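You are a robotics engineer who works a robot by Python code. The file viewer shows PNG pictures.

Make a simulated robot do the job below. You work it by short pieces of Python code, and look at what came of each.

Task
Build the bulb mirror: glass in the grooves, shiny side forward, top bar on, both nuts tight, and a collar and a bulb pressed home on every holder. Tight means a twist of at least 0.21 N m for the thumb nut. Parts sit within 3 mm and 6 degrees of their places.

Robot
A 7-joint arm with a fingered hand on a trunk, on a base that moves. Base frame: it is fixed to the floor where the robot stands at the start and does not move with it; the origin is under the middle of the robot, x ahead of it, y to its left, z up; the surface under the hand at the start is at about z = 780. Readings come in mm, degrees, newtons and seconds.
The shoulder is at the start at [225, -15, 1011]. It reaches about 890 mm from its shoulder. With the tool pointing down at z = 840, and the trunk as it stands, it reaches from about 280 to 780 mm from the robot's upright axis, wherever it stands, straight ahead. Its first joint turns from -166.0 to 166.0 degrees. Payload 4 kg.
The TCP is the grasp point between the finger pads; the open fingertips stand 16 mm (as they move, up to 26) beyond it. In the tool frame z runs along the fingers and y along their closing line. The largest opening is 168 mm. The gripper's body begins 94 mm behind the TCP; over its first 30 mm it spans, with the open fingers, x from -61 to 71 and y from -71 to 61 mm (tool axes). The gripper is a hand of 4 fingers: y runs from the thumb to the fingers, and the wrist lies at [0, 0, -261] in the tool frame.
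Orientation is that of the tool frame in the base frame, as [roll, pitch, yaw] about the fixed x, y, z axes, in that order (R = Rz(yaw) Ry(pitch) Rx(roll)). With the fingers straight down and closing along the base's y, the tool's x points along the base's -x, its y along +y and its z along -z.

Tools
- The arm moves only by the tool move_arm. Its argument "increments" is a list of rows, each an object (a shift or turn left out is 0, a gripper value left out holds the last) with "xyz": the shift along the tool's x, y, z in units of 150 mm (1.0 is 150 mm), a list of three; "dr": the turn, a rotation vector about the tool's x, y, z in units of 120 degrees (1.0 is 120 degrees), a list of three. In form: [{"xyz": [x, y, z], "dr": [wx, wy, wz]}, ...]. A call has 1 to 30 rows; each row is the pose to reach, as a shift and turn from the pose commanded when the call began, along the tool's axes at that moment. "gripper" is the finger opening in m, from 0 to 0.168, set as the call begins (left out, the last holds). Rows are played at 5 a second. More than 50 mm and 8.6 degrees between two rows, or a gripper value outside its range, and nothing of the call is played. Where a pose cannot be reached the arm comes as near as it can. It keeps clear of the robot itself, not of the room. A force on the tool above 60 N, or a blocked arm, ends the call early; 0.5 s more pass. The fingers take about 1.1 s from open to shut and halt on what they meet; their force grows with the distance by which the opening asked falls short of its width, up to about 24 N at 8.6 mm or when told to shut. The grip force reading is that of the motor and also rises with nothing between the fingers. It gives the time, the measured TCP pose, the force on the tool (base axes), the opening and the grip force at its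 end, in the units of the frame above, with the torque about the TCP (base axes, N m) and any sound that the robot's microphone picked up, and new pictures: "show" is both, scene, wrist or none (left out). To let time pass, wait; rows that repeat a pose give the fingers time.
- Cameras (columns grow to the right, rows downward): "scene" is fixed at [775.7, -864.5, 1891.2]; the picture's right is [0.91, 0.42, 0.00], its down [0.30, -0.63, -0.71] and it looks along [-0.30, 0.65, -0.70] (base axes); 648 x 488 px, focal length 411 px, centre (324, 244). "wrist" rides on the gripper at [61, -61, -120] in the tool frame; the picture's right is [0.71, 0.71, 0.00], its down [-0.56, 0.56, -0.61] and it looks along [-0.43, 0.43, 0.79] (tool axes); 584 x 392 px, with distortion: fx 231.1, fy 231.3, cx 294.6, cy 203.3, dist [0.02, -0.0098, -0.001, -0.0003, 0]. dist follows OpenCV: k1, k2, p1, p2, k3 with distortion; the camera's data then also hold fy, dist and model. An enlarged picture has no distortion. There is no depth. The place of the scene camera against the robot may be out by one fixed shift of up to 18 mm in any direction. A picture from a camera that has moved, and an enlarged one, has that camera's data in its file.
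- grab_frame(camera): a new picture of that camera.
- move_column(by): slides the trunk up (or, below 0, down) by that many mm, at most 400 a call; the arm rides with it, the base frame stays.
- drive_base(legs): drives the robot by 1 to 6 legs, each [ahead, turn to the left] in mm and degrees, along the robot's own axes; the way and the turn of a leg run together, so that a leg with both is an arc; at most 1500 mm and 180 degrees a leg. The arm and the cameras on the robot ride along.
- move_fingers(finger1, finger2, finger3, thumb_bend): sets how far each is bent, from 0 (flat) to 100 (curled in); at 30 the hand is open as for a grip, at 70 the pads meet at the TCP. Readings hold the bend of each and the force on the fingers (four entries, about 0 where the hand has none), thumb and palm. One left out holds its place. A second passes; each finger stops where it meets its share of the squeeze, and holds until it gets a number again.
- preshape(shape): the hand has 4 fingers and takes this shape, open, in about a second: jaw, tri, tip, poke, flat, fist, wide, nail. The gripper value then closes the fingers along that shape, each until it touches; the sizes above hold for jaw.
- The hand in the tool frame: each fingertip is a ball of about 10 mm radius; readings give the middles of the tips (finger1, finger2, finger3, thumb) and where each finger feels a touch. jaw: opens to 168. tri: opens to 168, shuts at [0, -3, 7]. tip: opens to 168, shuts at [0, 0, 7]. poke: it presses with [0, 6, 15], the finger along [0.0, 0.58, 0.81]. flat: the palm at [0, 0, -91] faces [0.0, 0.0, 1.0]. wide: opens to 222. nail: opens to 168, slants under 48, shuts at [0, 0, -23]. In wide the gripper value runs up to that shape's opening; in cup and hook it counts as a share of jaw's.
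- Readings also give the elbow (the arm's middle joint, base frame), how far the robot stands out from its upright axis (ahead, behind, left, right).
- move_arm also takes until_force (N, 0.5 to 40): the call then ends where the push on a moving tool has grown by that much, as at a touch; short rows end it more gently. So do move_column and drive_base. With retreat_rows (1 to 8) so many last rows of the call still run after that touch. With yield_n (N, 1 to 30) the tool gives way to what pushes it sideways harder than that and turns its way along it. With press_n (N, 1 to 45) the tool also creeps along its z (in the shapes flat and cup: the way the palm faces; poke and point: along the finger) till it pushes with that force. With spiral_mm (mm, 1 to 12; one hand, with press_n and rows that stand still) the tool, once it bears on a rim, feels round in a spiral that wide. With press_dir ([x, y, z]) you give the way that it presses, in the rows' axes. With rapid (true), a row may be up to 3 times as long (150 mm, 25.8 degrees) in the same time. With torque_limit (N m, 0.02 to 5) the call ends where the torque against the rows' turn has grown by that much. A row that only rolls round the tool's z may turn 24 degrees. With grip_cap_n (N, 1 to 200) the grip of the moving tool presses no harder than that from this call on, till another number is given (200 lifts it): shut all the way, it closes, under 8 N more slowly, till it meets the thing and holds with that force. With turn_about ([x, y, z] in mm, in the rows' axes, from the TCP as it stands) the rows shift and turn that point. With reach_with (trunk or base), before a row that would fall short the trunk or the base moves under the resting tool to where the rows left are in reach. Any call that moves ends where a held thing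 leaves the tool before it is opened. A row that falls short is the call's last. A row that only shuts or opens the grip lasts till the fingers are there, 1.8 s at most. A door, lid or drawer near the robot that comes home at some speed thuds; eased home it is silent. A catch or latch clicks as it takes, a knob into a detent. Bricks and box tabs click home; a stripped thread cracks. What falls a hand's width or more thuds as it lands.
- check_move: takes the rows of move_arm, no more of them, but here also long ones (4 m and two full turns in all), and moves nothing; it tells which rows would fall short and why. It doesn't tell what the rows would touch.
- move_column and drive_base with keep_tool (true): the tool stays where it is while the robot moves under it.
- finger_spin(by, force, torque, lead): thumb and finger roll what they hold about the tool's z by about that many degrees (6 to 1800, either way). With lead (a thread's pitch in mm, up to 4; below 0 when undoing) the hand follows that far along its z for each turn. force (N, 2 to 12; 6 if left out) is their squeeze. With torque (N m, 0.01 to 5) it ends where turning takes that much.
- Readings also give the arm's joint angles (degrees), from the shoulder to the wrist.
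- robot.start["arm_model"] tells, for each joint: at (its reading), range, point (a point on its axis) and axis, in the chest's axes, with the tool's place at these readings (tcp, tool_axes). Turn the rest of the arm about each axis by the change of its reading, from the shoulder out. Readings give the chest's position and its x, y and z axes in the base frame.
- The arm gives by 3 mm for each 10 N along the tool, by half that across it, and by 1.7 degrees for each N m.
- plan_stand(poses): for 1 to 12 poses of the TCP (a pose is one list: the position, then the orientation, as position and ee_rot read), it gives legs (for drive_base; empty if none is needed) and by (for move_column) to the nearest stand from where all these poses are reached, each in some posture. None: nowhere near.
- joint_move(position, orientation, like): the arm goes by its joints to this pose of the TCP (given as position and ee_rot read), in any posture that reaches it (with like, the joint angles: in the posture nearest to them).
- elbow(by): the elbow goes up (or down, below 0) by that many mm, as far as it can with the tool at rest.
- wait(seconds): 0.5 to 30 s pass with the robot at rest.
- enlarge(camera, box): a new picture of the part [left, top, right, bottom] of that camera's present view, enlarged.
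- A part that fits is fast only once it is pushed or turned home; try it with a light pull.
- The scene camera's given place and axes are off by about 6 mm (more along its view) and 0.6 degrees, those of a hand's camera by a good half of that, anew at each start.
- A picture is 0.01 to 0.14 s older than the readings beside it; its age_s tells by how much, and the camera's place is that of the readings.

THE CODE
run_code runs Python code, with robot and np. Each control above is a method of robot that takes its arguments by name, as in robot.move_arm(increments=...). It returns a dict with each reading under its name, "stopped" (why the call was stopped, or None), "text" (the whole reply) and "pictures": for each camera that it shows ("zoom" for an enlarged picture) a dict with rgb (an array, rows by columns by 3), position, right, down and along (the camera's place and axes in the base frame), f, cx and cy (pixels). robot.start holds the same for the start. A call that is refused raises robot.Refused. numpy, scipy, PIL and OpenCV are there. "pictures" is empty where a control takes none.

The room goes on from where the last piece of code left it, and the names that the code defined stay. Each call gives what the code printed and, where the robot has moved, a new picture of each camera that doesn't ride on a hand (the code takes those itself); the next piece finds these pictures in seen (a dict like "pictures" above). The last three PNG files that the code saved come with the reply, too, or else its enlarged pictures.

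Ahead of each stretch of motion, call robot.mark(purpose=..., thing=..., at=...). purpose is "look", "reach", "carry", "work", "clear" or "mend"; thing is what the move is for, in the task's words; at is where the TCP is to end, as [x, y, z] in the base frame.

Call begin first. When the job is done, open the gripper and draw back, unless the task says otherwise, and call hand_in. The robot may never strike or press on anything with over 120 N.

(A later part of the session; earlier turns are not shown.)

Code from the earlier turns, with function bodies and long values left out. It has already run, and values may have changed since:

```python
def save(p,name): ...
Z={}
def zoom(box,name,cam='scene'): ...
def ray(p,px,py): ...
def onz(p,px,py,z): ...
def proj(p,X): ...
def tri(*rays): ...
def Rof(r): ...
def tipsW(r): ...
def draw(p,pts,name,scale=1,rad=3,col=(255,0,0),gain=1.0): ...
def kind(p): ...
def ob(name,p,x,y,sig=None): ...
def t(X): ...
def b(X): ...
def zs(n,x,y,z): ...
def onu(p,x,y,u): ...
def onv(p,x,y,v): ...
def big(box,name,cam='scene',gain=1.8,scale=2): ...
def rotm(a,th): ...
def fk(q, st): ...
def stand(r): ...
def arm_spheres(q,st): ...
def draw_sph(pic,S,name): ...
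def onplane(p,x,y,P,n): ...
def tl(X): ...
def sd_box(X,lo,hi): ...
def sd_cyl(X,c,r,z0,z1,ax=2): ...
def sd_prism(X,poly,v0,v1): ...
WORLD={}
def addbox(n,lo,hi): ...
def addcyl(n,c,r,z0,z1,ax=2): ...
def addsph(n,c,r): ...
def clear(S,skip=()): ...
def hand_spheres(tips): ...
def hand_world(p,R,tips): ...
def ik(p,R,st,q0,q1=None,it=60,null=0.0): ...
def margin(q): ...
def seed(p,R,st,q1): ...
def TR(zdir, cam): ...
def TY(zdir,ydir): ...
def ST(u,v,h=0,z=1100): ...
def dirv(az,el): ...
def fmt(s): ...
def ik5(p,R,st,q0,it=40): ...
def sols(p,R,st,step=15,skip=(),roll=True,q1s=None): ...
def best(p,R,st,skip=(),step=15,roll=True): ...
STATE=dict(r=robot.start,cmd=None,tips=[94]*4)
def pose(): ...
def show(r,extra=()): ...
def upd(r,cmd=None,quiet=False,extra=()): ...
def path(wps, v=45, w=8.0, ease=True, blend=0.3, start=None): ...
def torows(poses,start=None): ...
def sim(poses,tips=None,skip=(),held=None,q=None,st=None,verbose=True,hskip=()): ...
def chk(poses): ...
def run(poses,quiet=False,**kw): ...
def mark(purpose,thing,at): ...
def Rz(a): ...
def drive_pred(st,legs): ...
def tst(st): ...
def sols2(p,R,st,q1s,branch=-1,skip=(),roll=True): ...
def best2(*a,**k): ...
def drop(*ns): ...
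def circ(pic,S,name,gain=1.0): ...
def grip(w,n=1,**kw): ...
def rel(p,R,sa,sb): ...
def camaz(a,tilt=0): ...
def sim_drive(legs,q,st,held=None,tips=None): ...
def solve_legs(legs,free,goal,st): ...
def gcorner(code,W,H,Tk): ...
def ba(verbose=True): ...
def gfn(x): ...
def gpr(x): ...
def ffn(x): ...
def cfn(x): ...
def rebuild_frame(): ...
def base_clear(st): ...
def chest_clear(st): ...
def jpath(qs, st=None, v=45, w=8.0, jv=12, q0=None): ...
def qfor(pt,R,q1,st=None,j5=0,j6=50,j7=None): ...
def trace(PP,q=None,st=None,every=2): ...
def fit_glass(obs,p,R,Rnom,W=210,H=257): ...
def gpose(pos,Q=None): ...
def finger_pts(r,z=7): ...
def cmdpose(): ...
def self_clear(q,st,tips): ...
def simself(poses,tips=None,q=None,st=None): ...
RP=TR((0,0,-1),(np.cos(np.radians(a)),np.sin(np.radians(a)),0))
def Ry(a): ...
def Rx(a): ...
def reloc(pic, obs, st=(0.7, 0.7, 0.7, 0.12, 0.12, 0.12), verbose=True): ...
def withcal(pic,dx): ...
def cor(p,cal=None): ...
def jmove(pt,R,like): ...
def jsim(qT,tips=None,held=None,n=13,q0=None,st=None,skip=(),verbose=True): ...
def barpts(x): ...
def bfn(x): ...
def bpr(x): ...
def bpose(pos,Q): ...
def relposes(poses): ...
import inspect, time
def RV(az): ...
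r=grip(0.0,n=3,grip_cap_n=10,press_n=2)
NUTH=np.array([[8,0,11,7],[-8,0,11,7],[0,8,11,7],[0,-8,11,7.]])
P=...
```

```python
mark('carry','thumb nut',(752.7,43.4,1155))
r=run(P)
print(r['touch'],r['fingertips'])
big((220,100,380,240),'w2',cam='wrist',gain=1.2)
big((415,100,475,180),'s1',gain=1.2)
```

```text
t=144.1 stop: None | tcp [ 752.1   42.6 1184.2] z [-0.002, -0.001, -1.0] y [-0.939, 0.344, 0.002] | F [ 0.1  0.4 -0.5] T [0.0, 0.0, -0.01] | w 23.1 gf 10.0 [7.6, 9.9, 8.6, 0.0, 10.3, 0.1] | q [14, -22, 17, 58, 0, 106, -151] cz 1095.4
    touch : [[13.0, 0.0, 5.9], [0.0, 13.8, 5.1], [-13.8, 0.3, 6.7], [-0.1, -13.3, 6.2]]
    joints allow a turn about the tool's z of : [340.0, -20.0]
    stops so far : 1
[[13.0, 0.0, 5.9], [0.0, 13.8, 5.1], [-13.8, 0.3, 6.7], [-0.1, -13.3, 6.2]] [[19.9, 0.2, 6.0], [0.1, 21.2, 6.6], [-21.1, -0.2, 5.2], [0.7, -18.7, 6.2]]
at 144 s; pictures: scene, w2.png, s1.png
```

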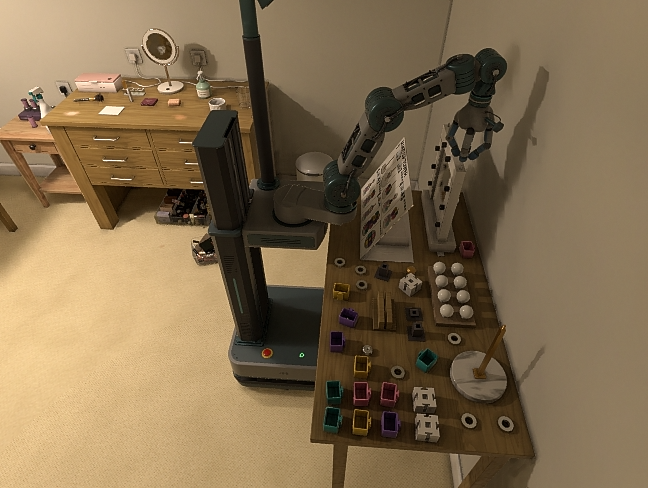

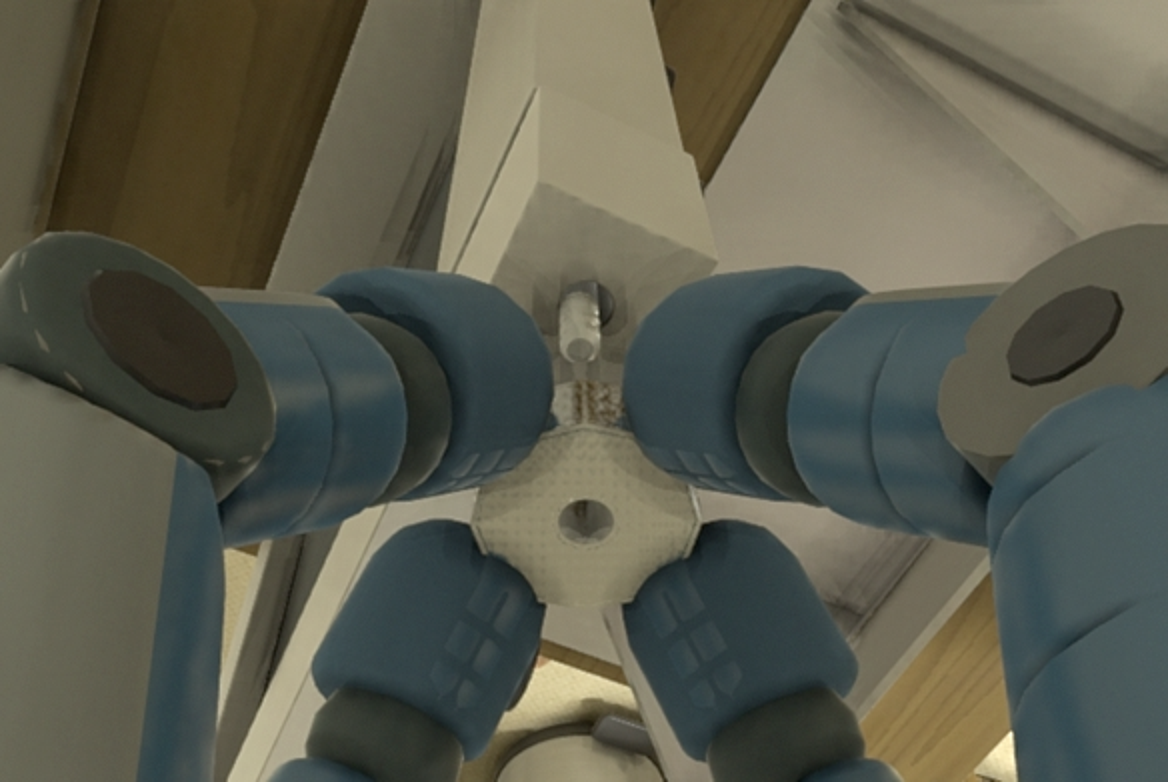

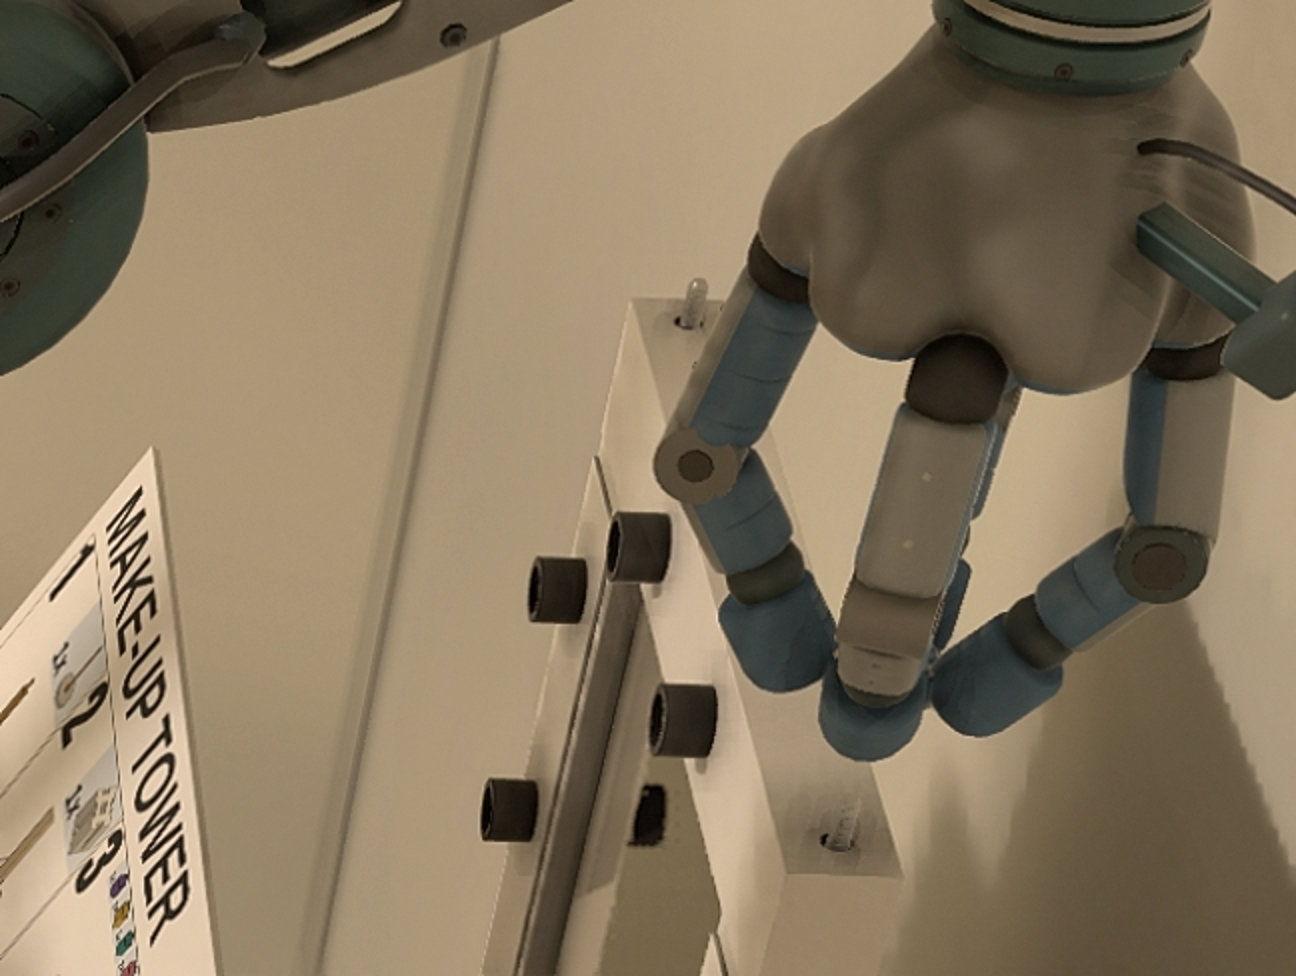

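```python
for z in (1135,1136.5,1138): print(z,zs('w2',580,350,z))
pz=t(pose()[0]); print(pz)
for dz in (4,5,6,7): print(dz,zs('w2',586,521,pz[2]-dz))
print('bar corner',zs('w2',540,183,1123.5),zs('w2',717,262,1123.5), 'hole',zs('w2',587,303,1123.5))
print('holders', onu(cor(Z['s1']),621,548,722.3) if False else None)
```

```text
1135 [ 752.1   45.3 1135. ]
1136.5 [ 752.4   44.6 1136.5]
1138 [ 752.8   43.9 1138. ]
[ 752.1   42.6 1184.2]
4 [ 752.4   44.6 1180.2]
5 [ 752.1   45.2 1179.2]
6 [ 751.8   45.8 1178.2]
7 [ 751.4   46.4 1177.2]
bar corner [ 766.2   28.7 1123.5] [ 736.8   28.7 1123.5] hole [ 751.8   43.  1123.5]
holders None
at 144 s; pictures: none, as the robot has not moved
```

```python
def rows(lst):
    return [dict(xyz=[float(x)/150 for x in a[:3]],dr=[float(x)/120 for x in (a[3:6] if len(a)>3 else (0,0,0))]) for a in lst]
def mv(lst,**kw):
    r=robot.move_arm(increments=rows(lst),**kw); upd(r); return r
r=mv([(0.2,0,12),(0.2,0,21)])
r=mv([(0,0,z) for z in (2,4,6,8,10,12,14,16,18,20)],until_force=2.5)
big((220,100,380,240),'w2',cam='wrist',gain=1.2)
```

```text
t=145.1 stop: None | tcp [ 751.8   44.1 1163.1] z [-0.003, -0.003, -1.0] y [-0.938, 0.345, 0.002] | F [-0.4  0.5 -0.5] T [-0.05, -0.04, 0.0] | w 22.7 gf 9.8 [7.5, 10.2, 8.6, 0.0, 10.3, 0.0] | q [15, -24, 15, 65, -1, 100, -150] cz 1095.4
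    touch : [[12.7, 0.4, 5.7], [-0.5, 14.6, 7.3], [-13.3, -0.2, 5.4], [-0.1, -12.6, 6.7]]
    joints allow a turn about the tool's z of : [340.0, -20.0]
    stops so far : 1
t=146.9 stop: stopped in row 7: the force on the tool changed by as much as was asked; the commanded pose now lies on the row's line, as far along as the tool got | tcp [ 753.5   43.1 1156.2] z [-0.003, -0.003, -1.0] y [-0.938, 0.347, 0.002] | F [ 0.5 -1.7 -1.4] T [-0.0, -0.03, -0.02] | w 22.8 gf 9.4 [7.8, 9.8, 8.6, 0.1, 10.5, 0.0] | q [15, -25, 15, 67, -1, 99, -150] cz 1095.4
    touch : [[12.4, 0.0, 6.5], [0.0, 13.8, 7.3], [-14.1, -0.4, 6.6], [0.5, -12.5, 5.7]]
    joints allow a turn about the tool's z of : [340.0, -20.0]
    stops so far : 1
    stopped in row 7 : the force on the tool changed by as much as was asked; the commanded pose now lies on the row's line, as far along as the tool got
at 147 s; pictures: scene, w2.png
```

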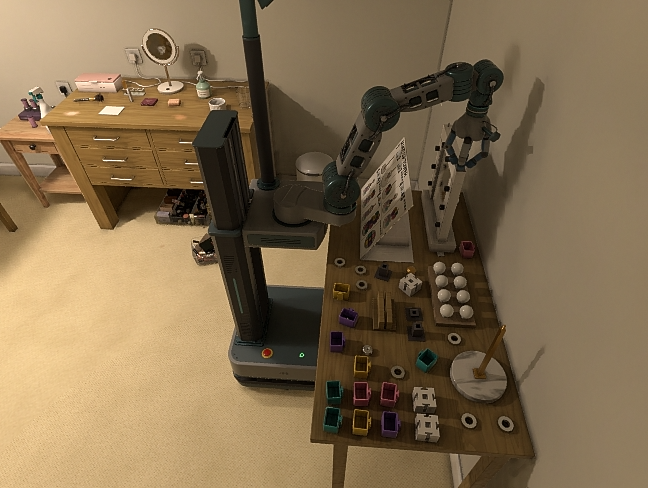

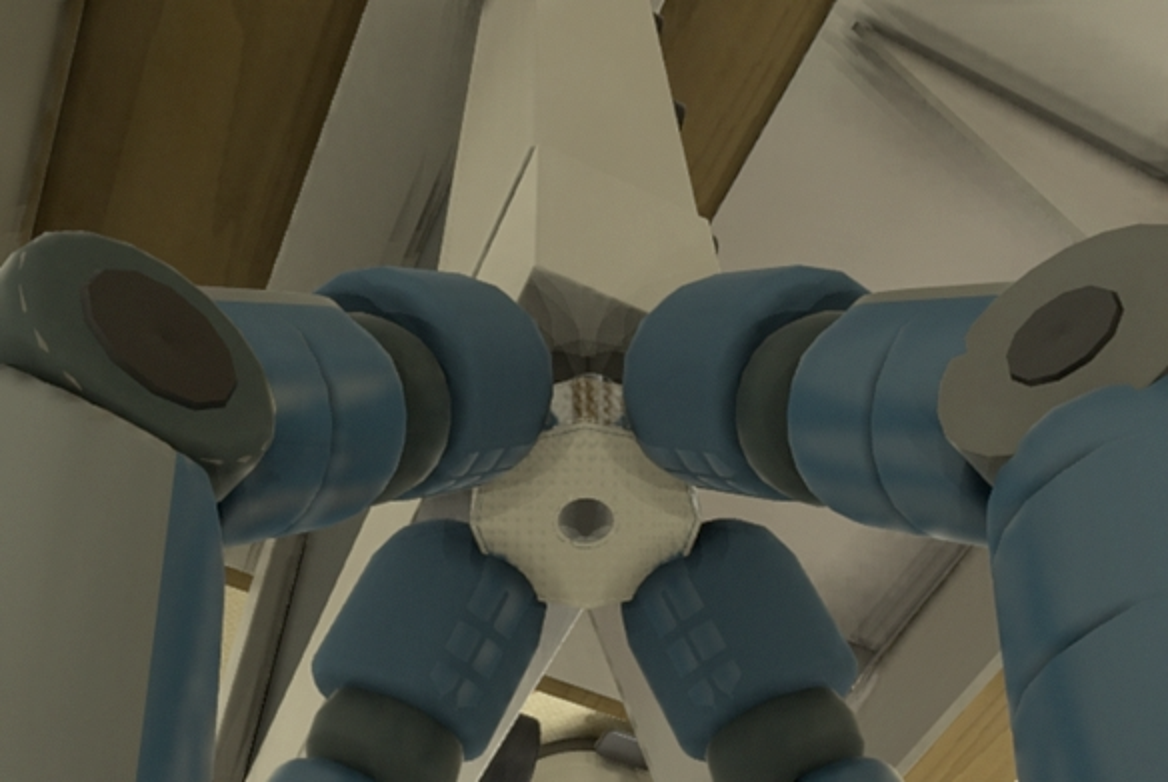

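```python
mark('work','thumb nut',(752.7,43.4,1150))
r=mv([(0,0,0,0,0,a) for a in [6,20]+list(range(40,321,20))],press_n=3,torque_limit=0.2,turn_about=[-0.3,0.4,0])
print(r['text'])
big((220,100,380,240),'w2',cam='wrist',gain=1.2)
big((440,125,490,175),'s1',gain=1.2)
```

```text
t=150.8 stop: None | tcp [ 754.3   43.6 1146.8] z [-0.0, -0.0, -1.0] y [-0.944, -0.331, 0.0] | F [ 3.2 -2.8  2.5] T [0.02, -0.03, 0.01] | w 23.4 gf 10.3 [8.9, 9.2, 9.4, 0.0, 10.5, 0.0] | q [-24, 31, 16, 67, 1, 97, 152] cz 1095.5
    touch : [[14.2, -0.3, 5.7], [-0.8, 14.3, 6.2], [-13.8, 0.5, 5.8], [0.2, -13.1, 6.3]]
    joints allow a turn about the tool's z of : [20.0, -340.0]
    stops so far : 1
clock: 150.8
position: [685.8, 317.0, 1146.8]
ee_rot: [180.0, 0.0, -49.2]
wrist_force: [4.0, -1.4, 2.5]
wrist_torque: [0.03, -0.02, 0.01]
width: 23.4
gripper_force: 10.3
shape: jaw
bend: [65.0, 65.0, 65.0, 65.0]
finger forces: [8.9, 9.2, 9.4, 0.0, 10.5, 0.0]
fingertips: [[19.9, 0.2, 6.0], [0.2, 20.7, 5.5], [-20.6, -0.2, 5.3], [0.1, -19.5, 5.7]]
touch: [[14.2, -0.3, 5.7], [-0.8, 14.3, 6.2], [-13.8, 0.5, 5.8], [0.2, -13.1, 6.3]]
joint angles: [-23.7, 31.0, 15.9, 67.1, 0.8, 97.0, 152.5]
elbow: [413.7, 249.9, 1334.6]
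joints allow a turn about the tool's z of: [20.0, -340.0]
trunk travel left (down, up): [-579.0, 11.0]
robot x, y, heading: [139.6, 82.6, 21.8]
stands out: [700.0, 255.0, 267.0, 267.0]
chest position: [137.5, 82.2, 1095.5]
chest axes: [[0.9306, 0.366, -0.0003], [-0.366, 0.9306, 0.0004], [0.0004, -0.0002, 1.0]]
stops so far: 1
at 151 s; pictures: scene, w2.png, s1.png
```

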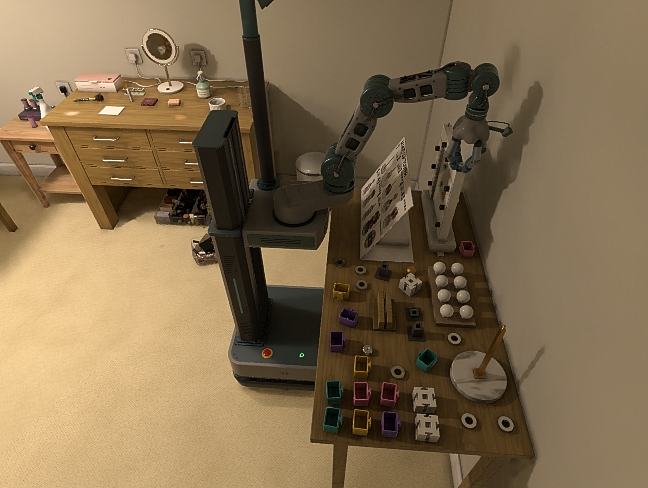

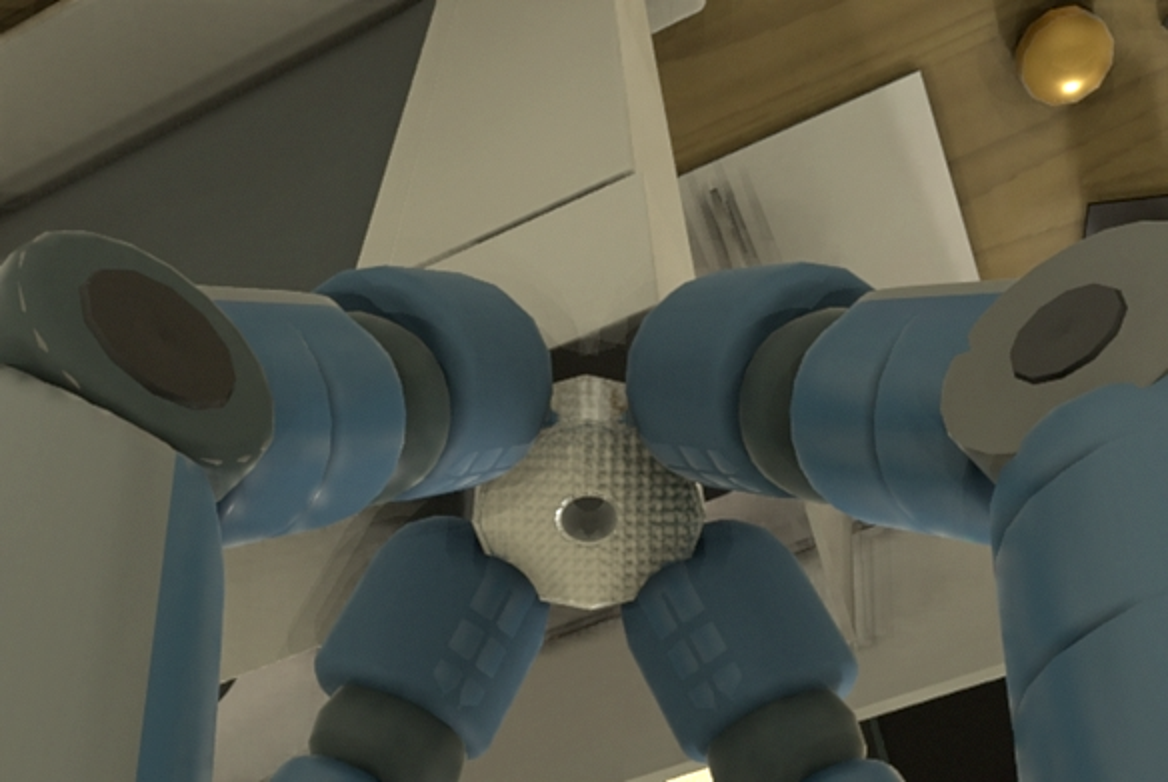

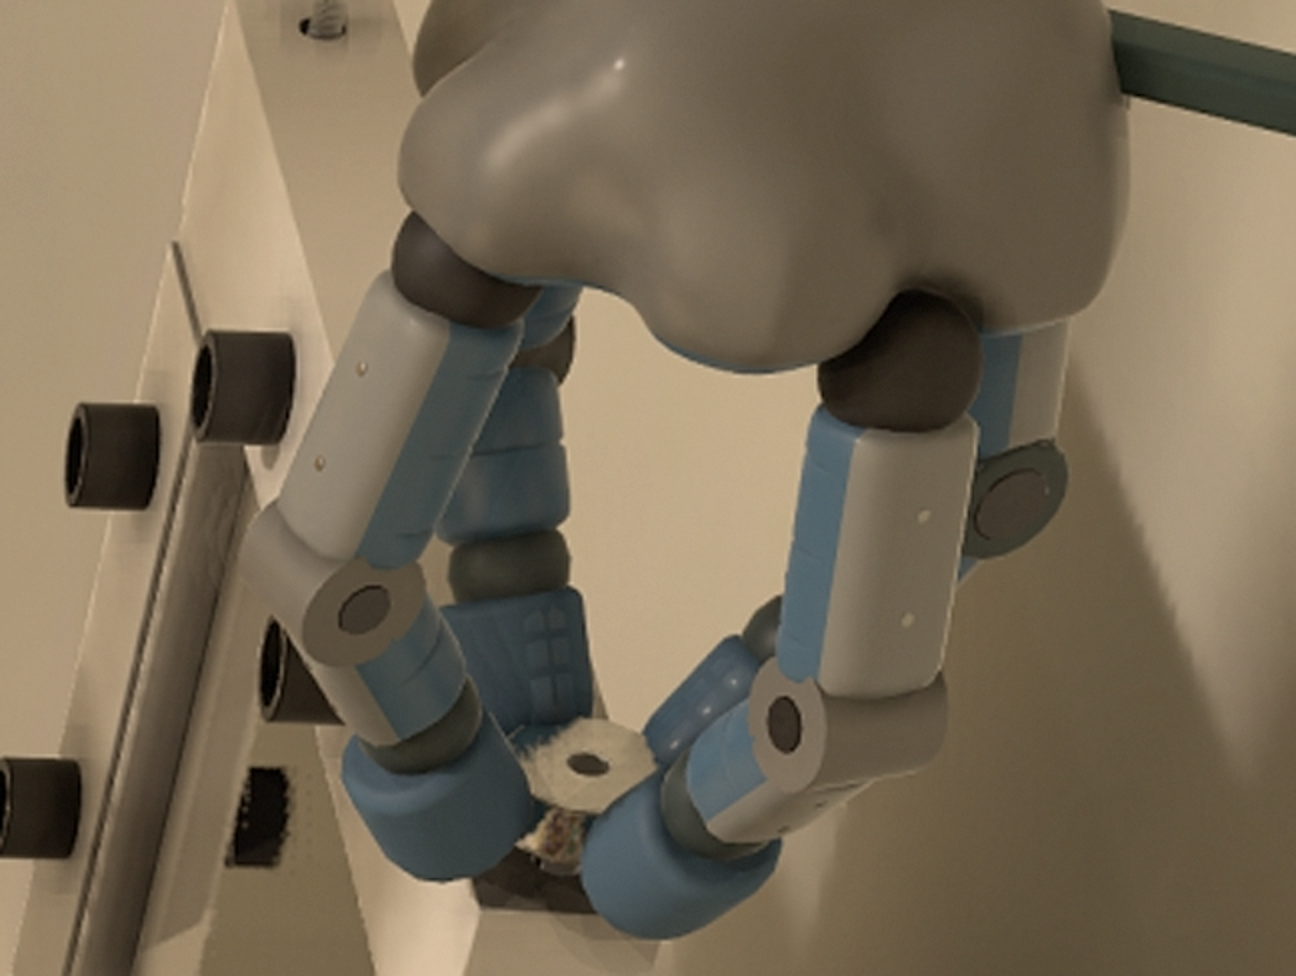

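```python
def rollrows(A,dz=0,lead=[8,24],step=23):
    s=np.sign(A); n=int(np.ceil((abs(A)-lead[-1])/step))
    aa=list(lead)+list(np.linspace(lead[-1],abs(A),n+1)[1:])
    return [(0,0,dz*a/abs(A),0,0,s*a) for a in aa]
r=mv([(0,0,0)]+rollrows(-320,lead=[20]),gripper=0.034)
big((220,100,380,240),'w1',cam='wrist',gain=1.2)
r=mv([(0,0,0)]+rollrows(320),gripper=0.0,press_n=2,torque_limit=0.2)
print(r['text'][:300])
big((220,100,380,240),'w2',cam='wrist',gain=1.2)
```

```text
t=155.9 stop: None | tcp [ 752.4   45.1 1145. ] z [0.003, -0.003, -1.0] y [-0.941, 0.339, -0.003] | F [-0.4 -1.2  0.2] T [0.02, -0.01, 0.0] | w 34.1 gf 0.1 [0.0, 0.0, 0.1, 0.0, 0.0, 0.0] | q [17, -27, 15, 69, -1, 96, -149] cz 1095.4
    joints allow a turn about the tool's z of : [340.0, -20.0]
    stops so far : 1
t=161.2 stop: None | tcp [ 752.1   43.  1143.2] z [0.004, 0.005, -1.0] y [-0.943, -0.334, -0.005] | F [ 1.3 -2.2  1.8] T [-0.03, 0.0, 0.04] | w 25.5 gf 9.8 [10.9, 9.0, 7.8, 0.0, 8.8, 0.0] | q [-22, 29, 15, 69, 3, 96, 151] cz 1095.5
    touch : [[13.6, 1.1, 7.1], [-1.7, 13.8, 6.3], [-14.6, -0.7, 6.1], [1.0, -14.2, 6.8]]
    joints allow a turn about the tool's z of : [20.0, -340.0]
    stops so far : 1
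clock: 161.2
position: [684.0, 315.6, 1143.2]
ee_rot: [-179.7, 0.2, -49.0]
wrist_force: [2.0, -1.6, 1.8]
wrist_torque: [-0.03, -0.01, 0.04]
width: 25.5
gripper_force: 9.8
shape: jaw
bend: [65.0, 65.0, 65.0, 64.0]
finger forces: [10.9, 9.0, 7.8, 0.0, 8.8, 0.0]
fingertips: [[20.6, 0.4, 7.7], [-0.2, 19
at 161 s; pictures: scene, w1.png, w2.png
```

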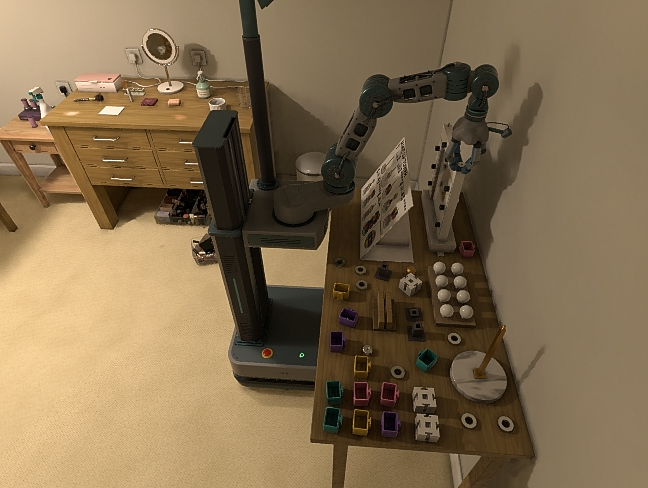

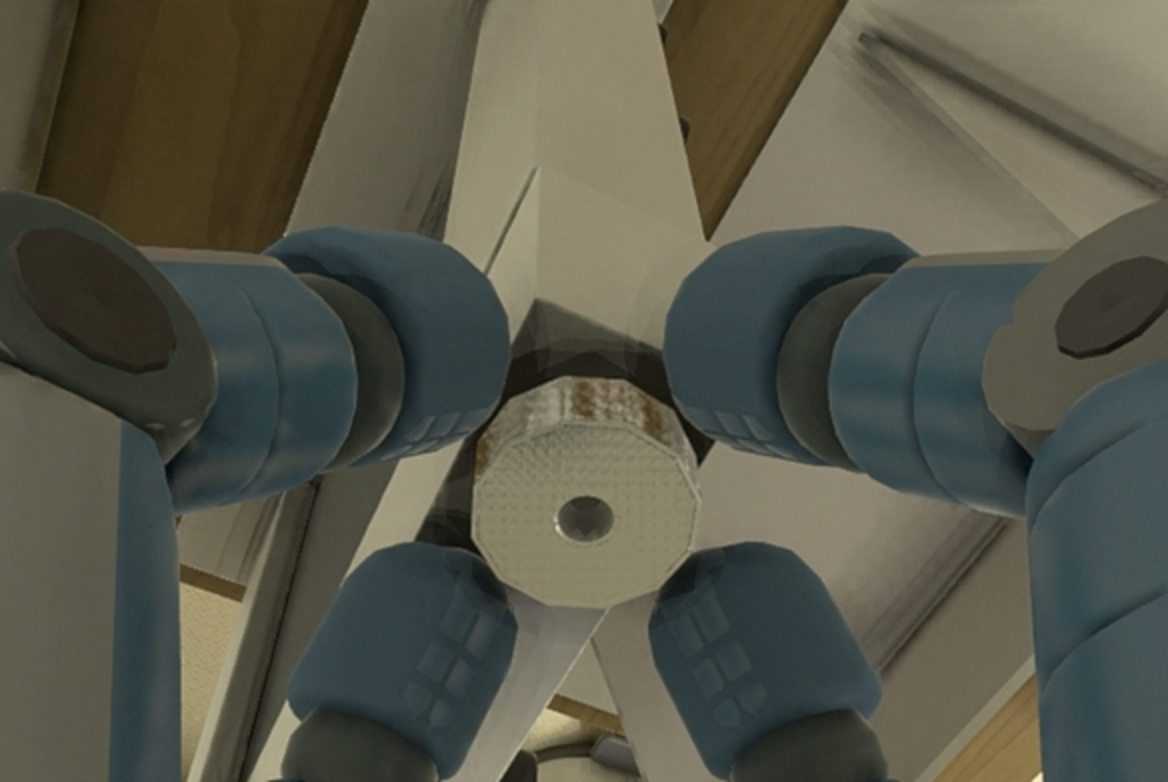

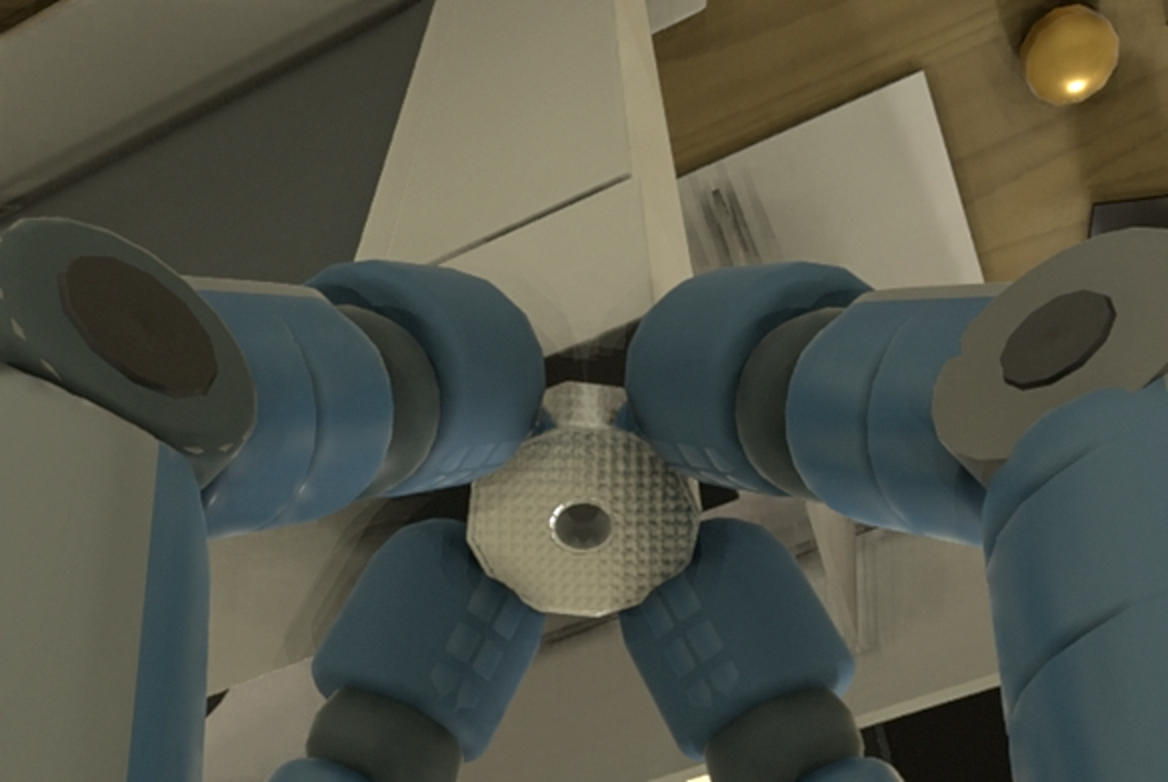

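```python
Z['s1old']=Z['s1']
big((440,125,490,175),'s1',gain=1.2)
print(onv(cor(Z['s1old']),587/2,763/2,43.6) if Z['s1old']['rgb'].shape[1]<1000 else onv(cor(Z['s1old']),587,763,43.6))
```

```text
[ 743.5   43.6 1146. ]
at 161 s; pictures: s1.png
```

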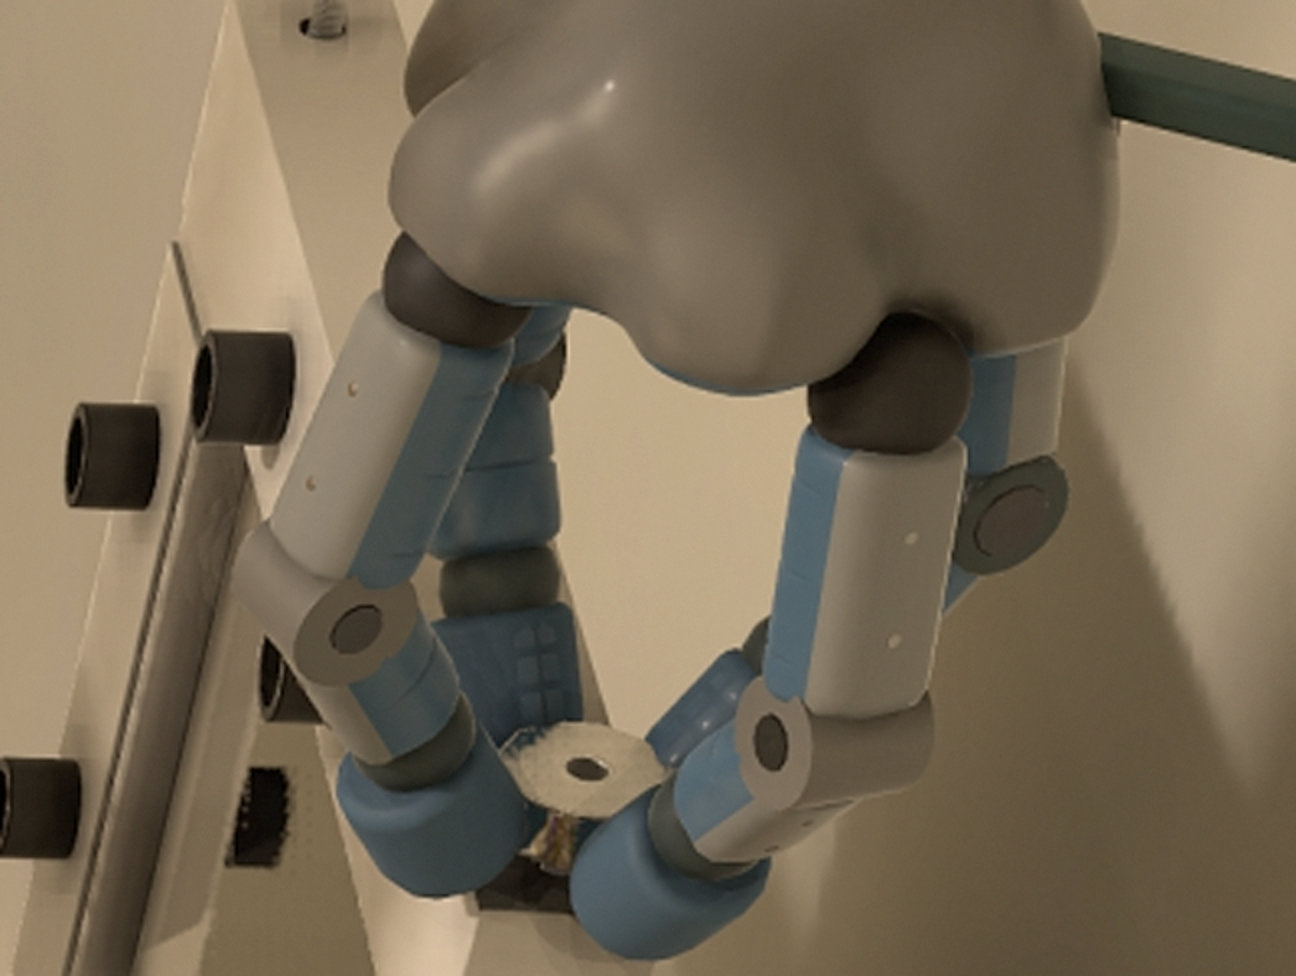

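```python
def stroke(A=320,dz=0.4,cap=6,tl=0.12,back=None):
    q7=STATE['r']['joint angles'][6]
    r=mv([(0,0,0)]+rollrows(-(back or A),lead=[20]),gripper=0.034)
    r=mv([(0,0,0)]+rollrows(A,dz=dz),gripper=0.0,grip_cap_n=cap,torque_limit=tl)
    return r
r=stroke()
big((220,100,380,240),'w2',cam='wrist',gain=1.2)
big((440,125,490,175),'s1',gain=1.2)
```

```text
t=165.5 stop: None | tcp [ 760.6   41.9 1143.9] z [0.015, -0.0, -1.0] y [-0.933, 0.36, -0.014] | F [16.5 -4.   0.3] T [-0.13, -0.33, -0.63] | w 34.5 gf 0.0 [0.0, 2.3, 18.5, 0.1, 0.0, 0.0] | q [18, -28, 15, 69, -3, 95, -146] cz 1095.3
    touch : [None, [1.0, 21.6, 6.5], [-31.2, 4.8, 18.7], None]
    joints allow a turn about the tool's z of : [340.0, -20.0]
    stops so far : 1
t=168.6 stop: stopped in row 9: the torque grew by the amount asked; the commanded pose is now the measured one | tcp [ 747.2   37.4 1143.6] z [-0.017, -0.003, -1.0] y [0.824, 0.566, -0.016] | F [ -8.4 -11.6   0.5] T [-0.14, 0.03, -0.04] | w 16.2 gf 6.1 [4.7, 6.5, 12.6, 0.0, 4.9, 0.0] | q [3, -5, 11, 74, -4, 96, -28] cz 1094.6
    touch : [[14.1, 4.4, 6.1], [-0.5, 22.6, 8.0], [-10.5, 3.3, 7.8], [-0.2, -2.9, 5.1]]
    joints allow a turn about the tool's z of : [210.0, -150.0]
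    stops so far : 1
    stopped in row 9 : the torque grew by the amount asked; the commanded pose is now the measured one
at 169 s; pictures: scene, w2.png, s1.png
```

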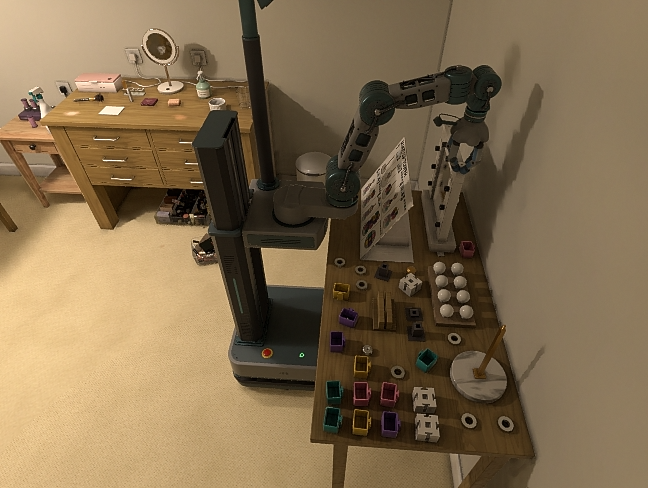

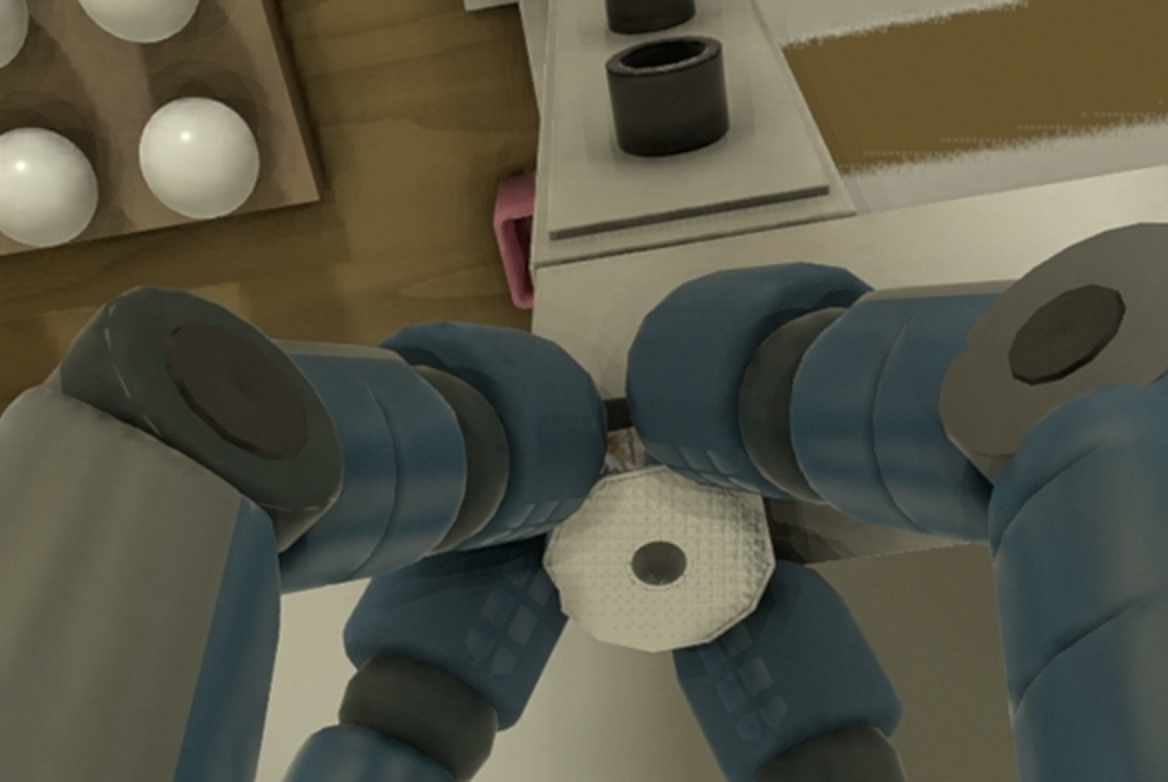

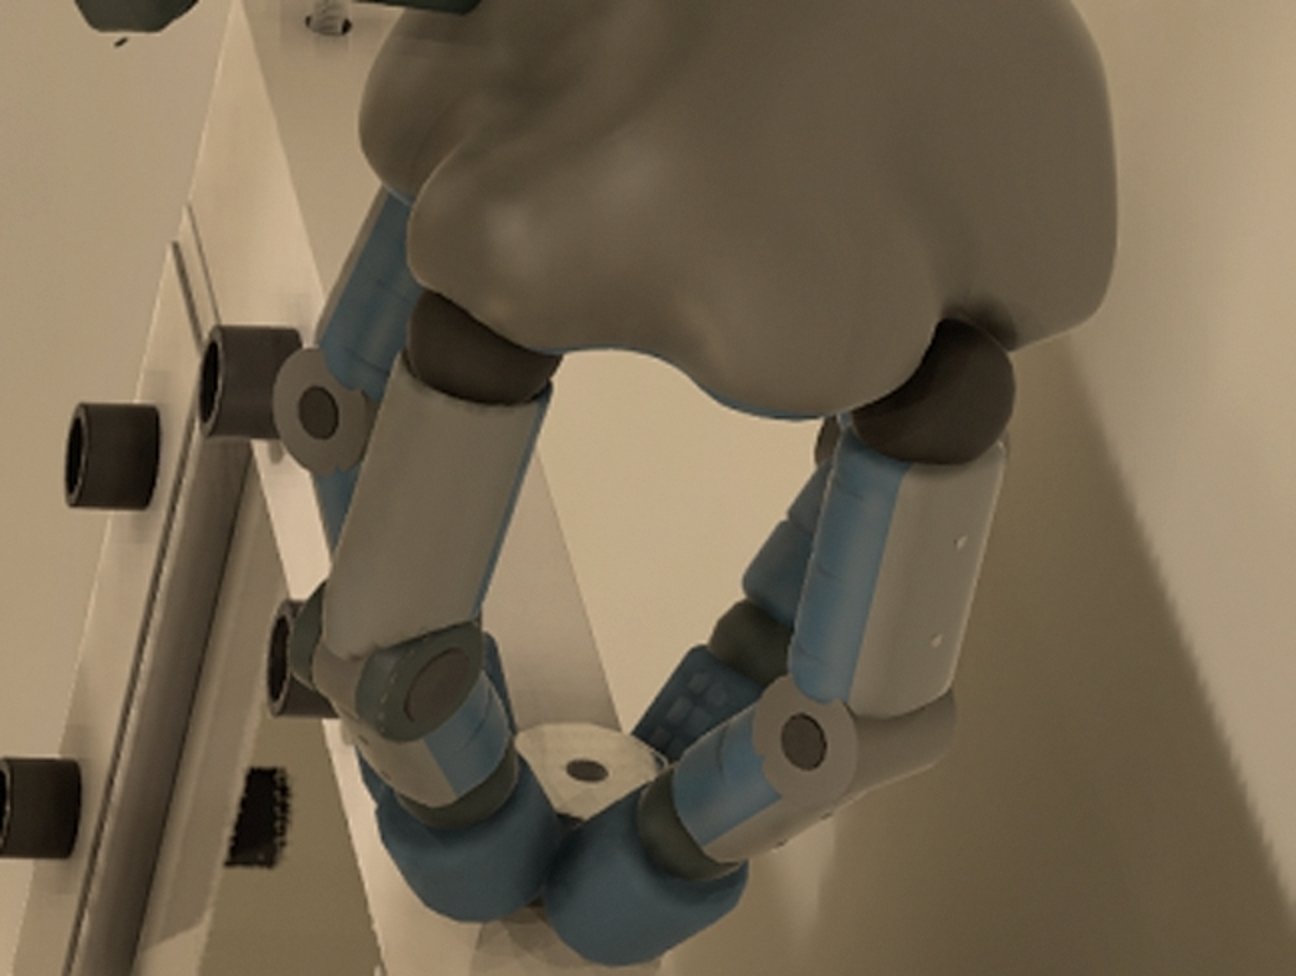

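```python
mark('mend','thumb nut',(753,44,1149))
r=mv([(0,0,-2),(0,0,-5),(0,0,-6)],gripper=0.052)
print(r['fingertips'])
big((220,100,380,240),'w2',cam='wrist',gain=1.2)
big((440,125,490,175),'s1',gain=1.2)
```

```text
t=169.7 stop: None | tcp [ 750.2   39.5 1148.7] z [-0.014, -0.007, -1.0] y [0.83, 0.558, -0.016] | F [-0.4 -0.  -0.1] T [-0.01, 0.03, -0.02] | w 58.7 gf 0.0 [0.1, 0.0, 0.0, 0.1, 0.0, 0.0] | q [2, -5, 12, 72, -2, 97, -29] cz 1094.9
    joints allow a turn about the tool's z of : [210.0, -150.0]
    stops so far : 1
[[37.7, -0.4, 6.9], [-0.1, 40.8, 6.7], [-37.9, 0.1, 7.4], [-0.5, -38.5, 6.7]]
at 170 s; pictures: scene, w2.png, s1.png
```

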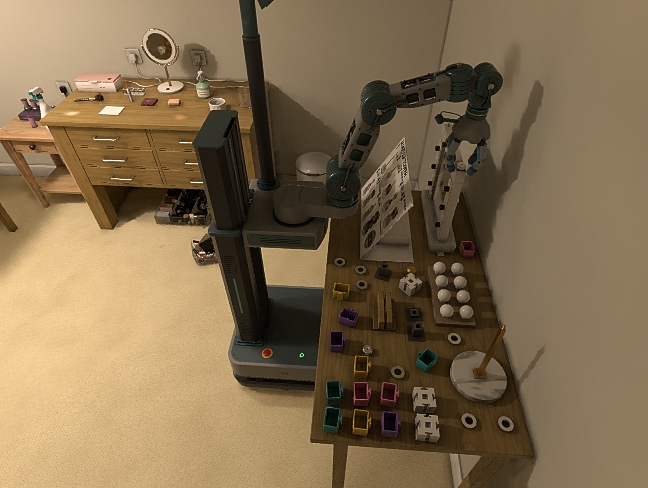

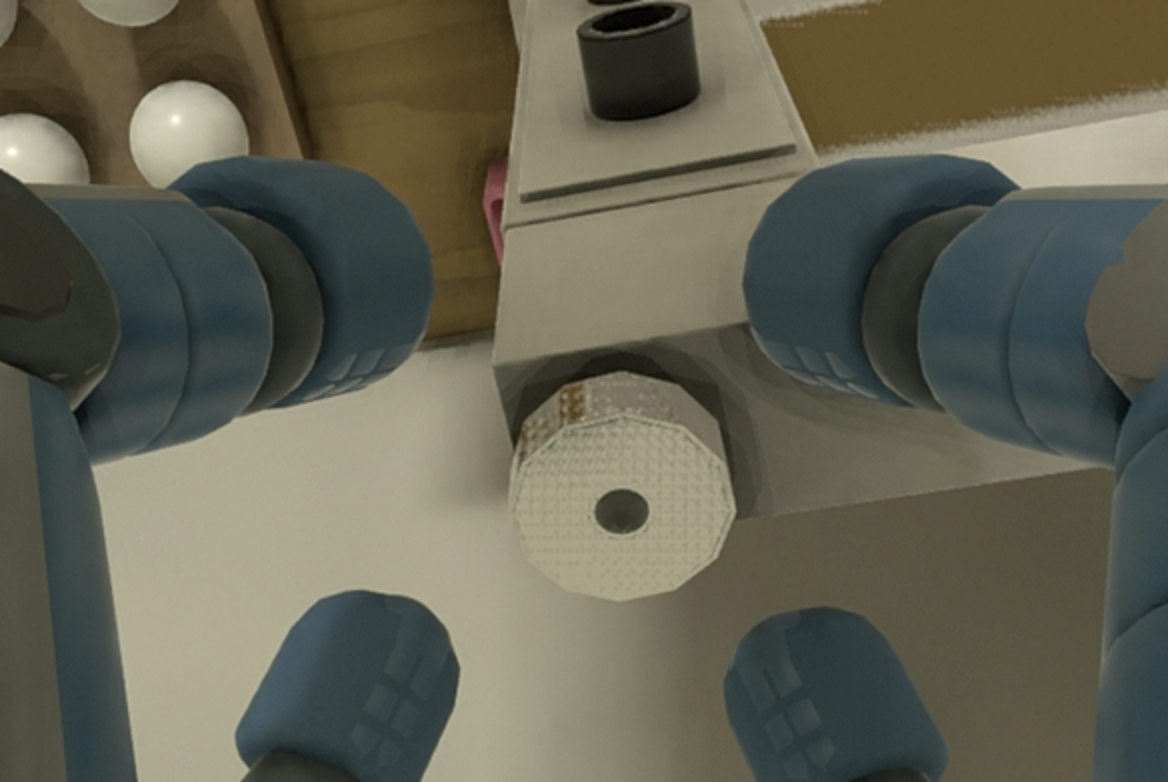

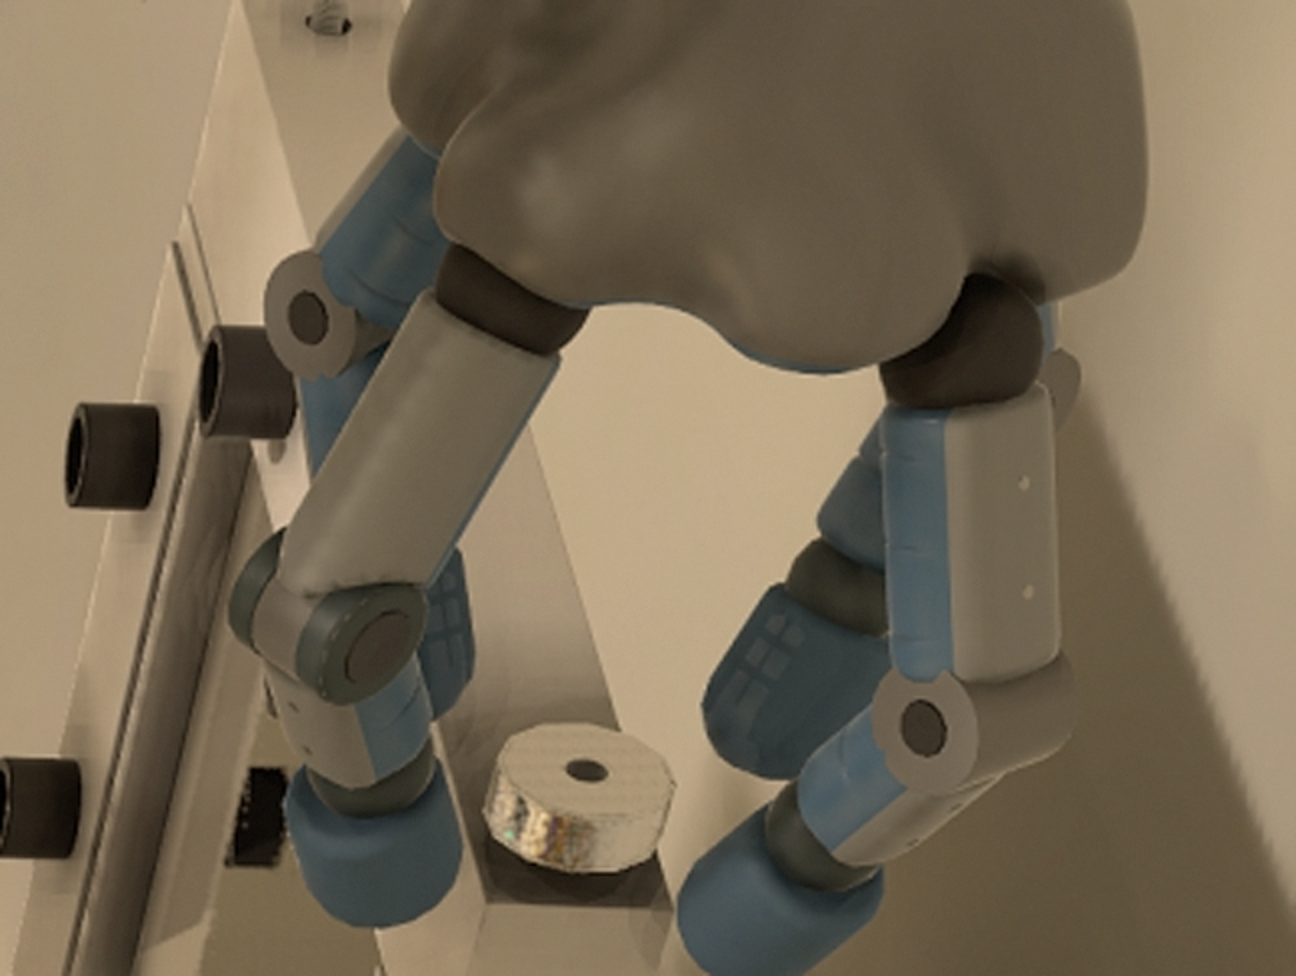

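```python
W=cor(Z['w2']);S=cor(Z['s1'])
def tri2(a,pa,b_,pb):
    out=tri([(a,*pa),(b_,*pb)]) if False else None
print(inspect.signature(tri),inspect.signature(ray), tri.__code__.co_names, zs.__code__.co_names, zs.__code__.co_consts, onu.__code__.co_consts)
for z in (1134,1136,1138,1140,1142): print('hole',z,zs('w2',621,511,z),'L',zs('w2',512,505,z),'R',zs('w2',736,511,z), 'scene',zs('s1',586,770,z))
for z in (1120,1122,1124,1126): print('corner',z,zs('w2',494,363,z),'rear edge',zs('w2',1100,467,z),'scene',zs('s1',487,903,z),zs('s1',672,908,z))
print('post top front', [zs('w2',505,228,z) for z in (1076,1079,1082)])
```

```text
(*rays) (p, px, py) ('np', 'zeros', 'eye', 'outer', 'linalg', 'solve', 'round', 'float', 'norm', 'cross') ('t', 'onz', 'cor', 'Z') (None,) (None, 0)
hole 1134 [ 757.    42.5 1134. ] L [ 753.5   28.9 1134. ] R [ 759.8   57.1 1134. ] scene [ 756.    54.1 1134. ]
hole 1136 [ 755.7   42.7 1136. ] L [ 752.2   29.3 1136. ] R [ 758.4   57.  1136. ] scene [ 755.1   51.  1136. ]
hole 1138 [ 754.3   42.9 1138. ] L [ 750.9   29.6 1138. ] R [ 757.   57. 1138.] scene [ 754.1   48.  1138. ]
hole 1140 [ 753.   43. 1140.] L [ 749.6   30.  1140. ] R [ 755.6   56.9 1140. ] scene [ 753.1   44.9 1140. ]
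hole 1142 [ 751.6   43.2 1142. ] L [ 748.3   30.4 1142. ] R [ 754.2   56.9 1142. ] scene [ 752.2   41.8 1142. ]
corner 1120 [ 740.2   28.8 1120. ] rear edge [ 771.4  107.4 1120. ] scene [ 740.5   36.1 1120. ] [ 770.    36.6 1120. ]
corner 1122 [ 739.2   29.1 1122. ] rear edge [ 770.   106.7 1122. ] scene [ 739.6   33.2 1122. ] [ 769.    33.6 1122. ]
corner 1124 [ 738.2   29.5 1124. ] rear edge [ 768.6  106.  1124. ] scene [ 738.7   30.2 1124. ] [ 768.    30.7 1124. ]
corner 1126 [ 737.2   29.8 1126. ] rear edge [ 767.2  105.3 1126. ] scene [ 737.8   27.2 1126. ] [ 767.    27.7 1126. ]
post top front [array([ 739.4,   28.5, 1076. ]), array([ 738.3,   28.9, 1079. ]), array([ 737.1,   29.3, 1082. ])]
at 170 s; pictures: none, as the robot has not moved
```

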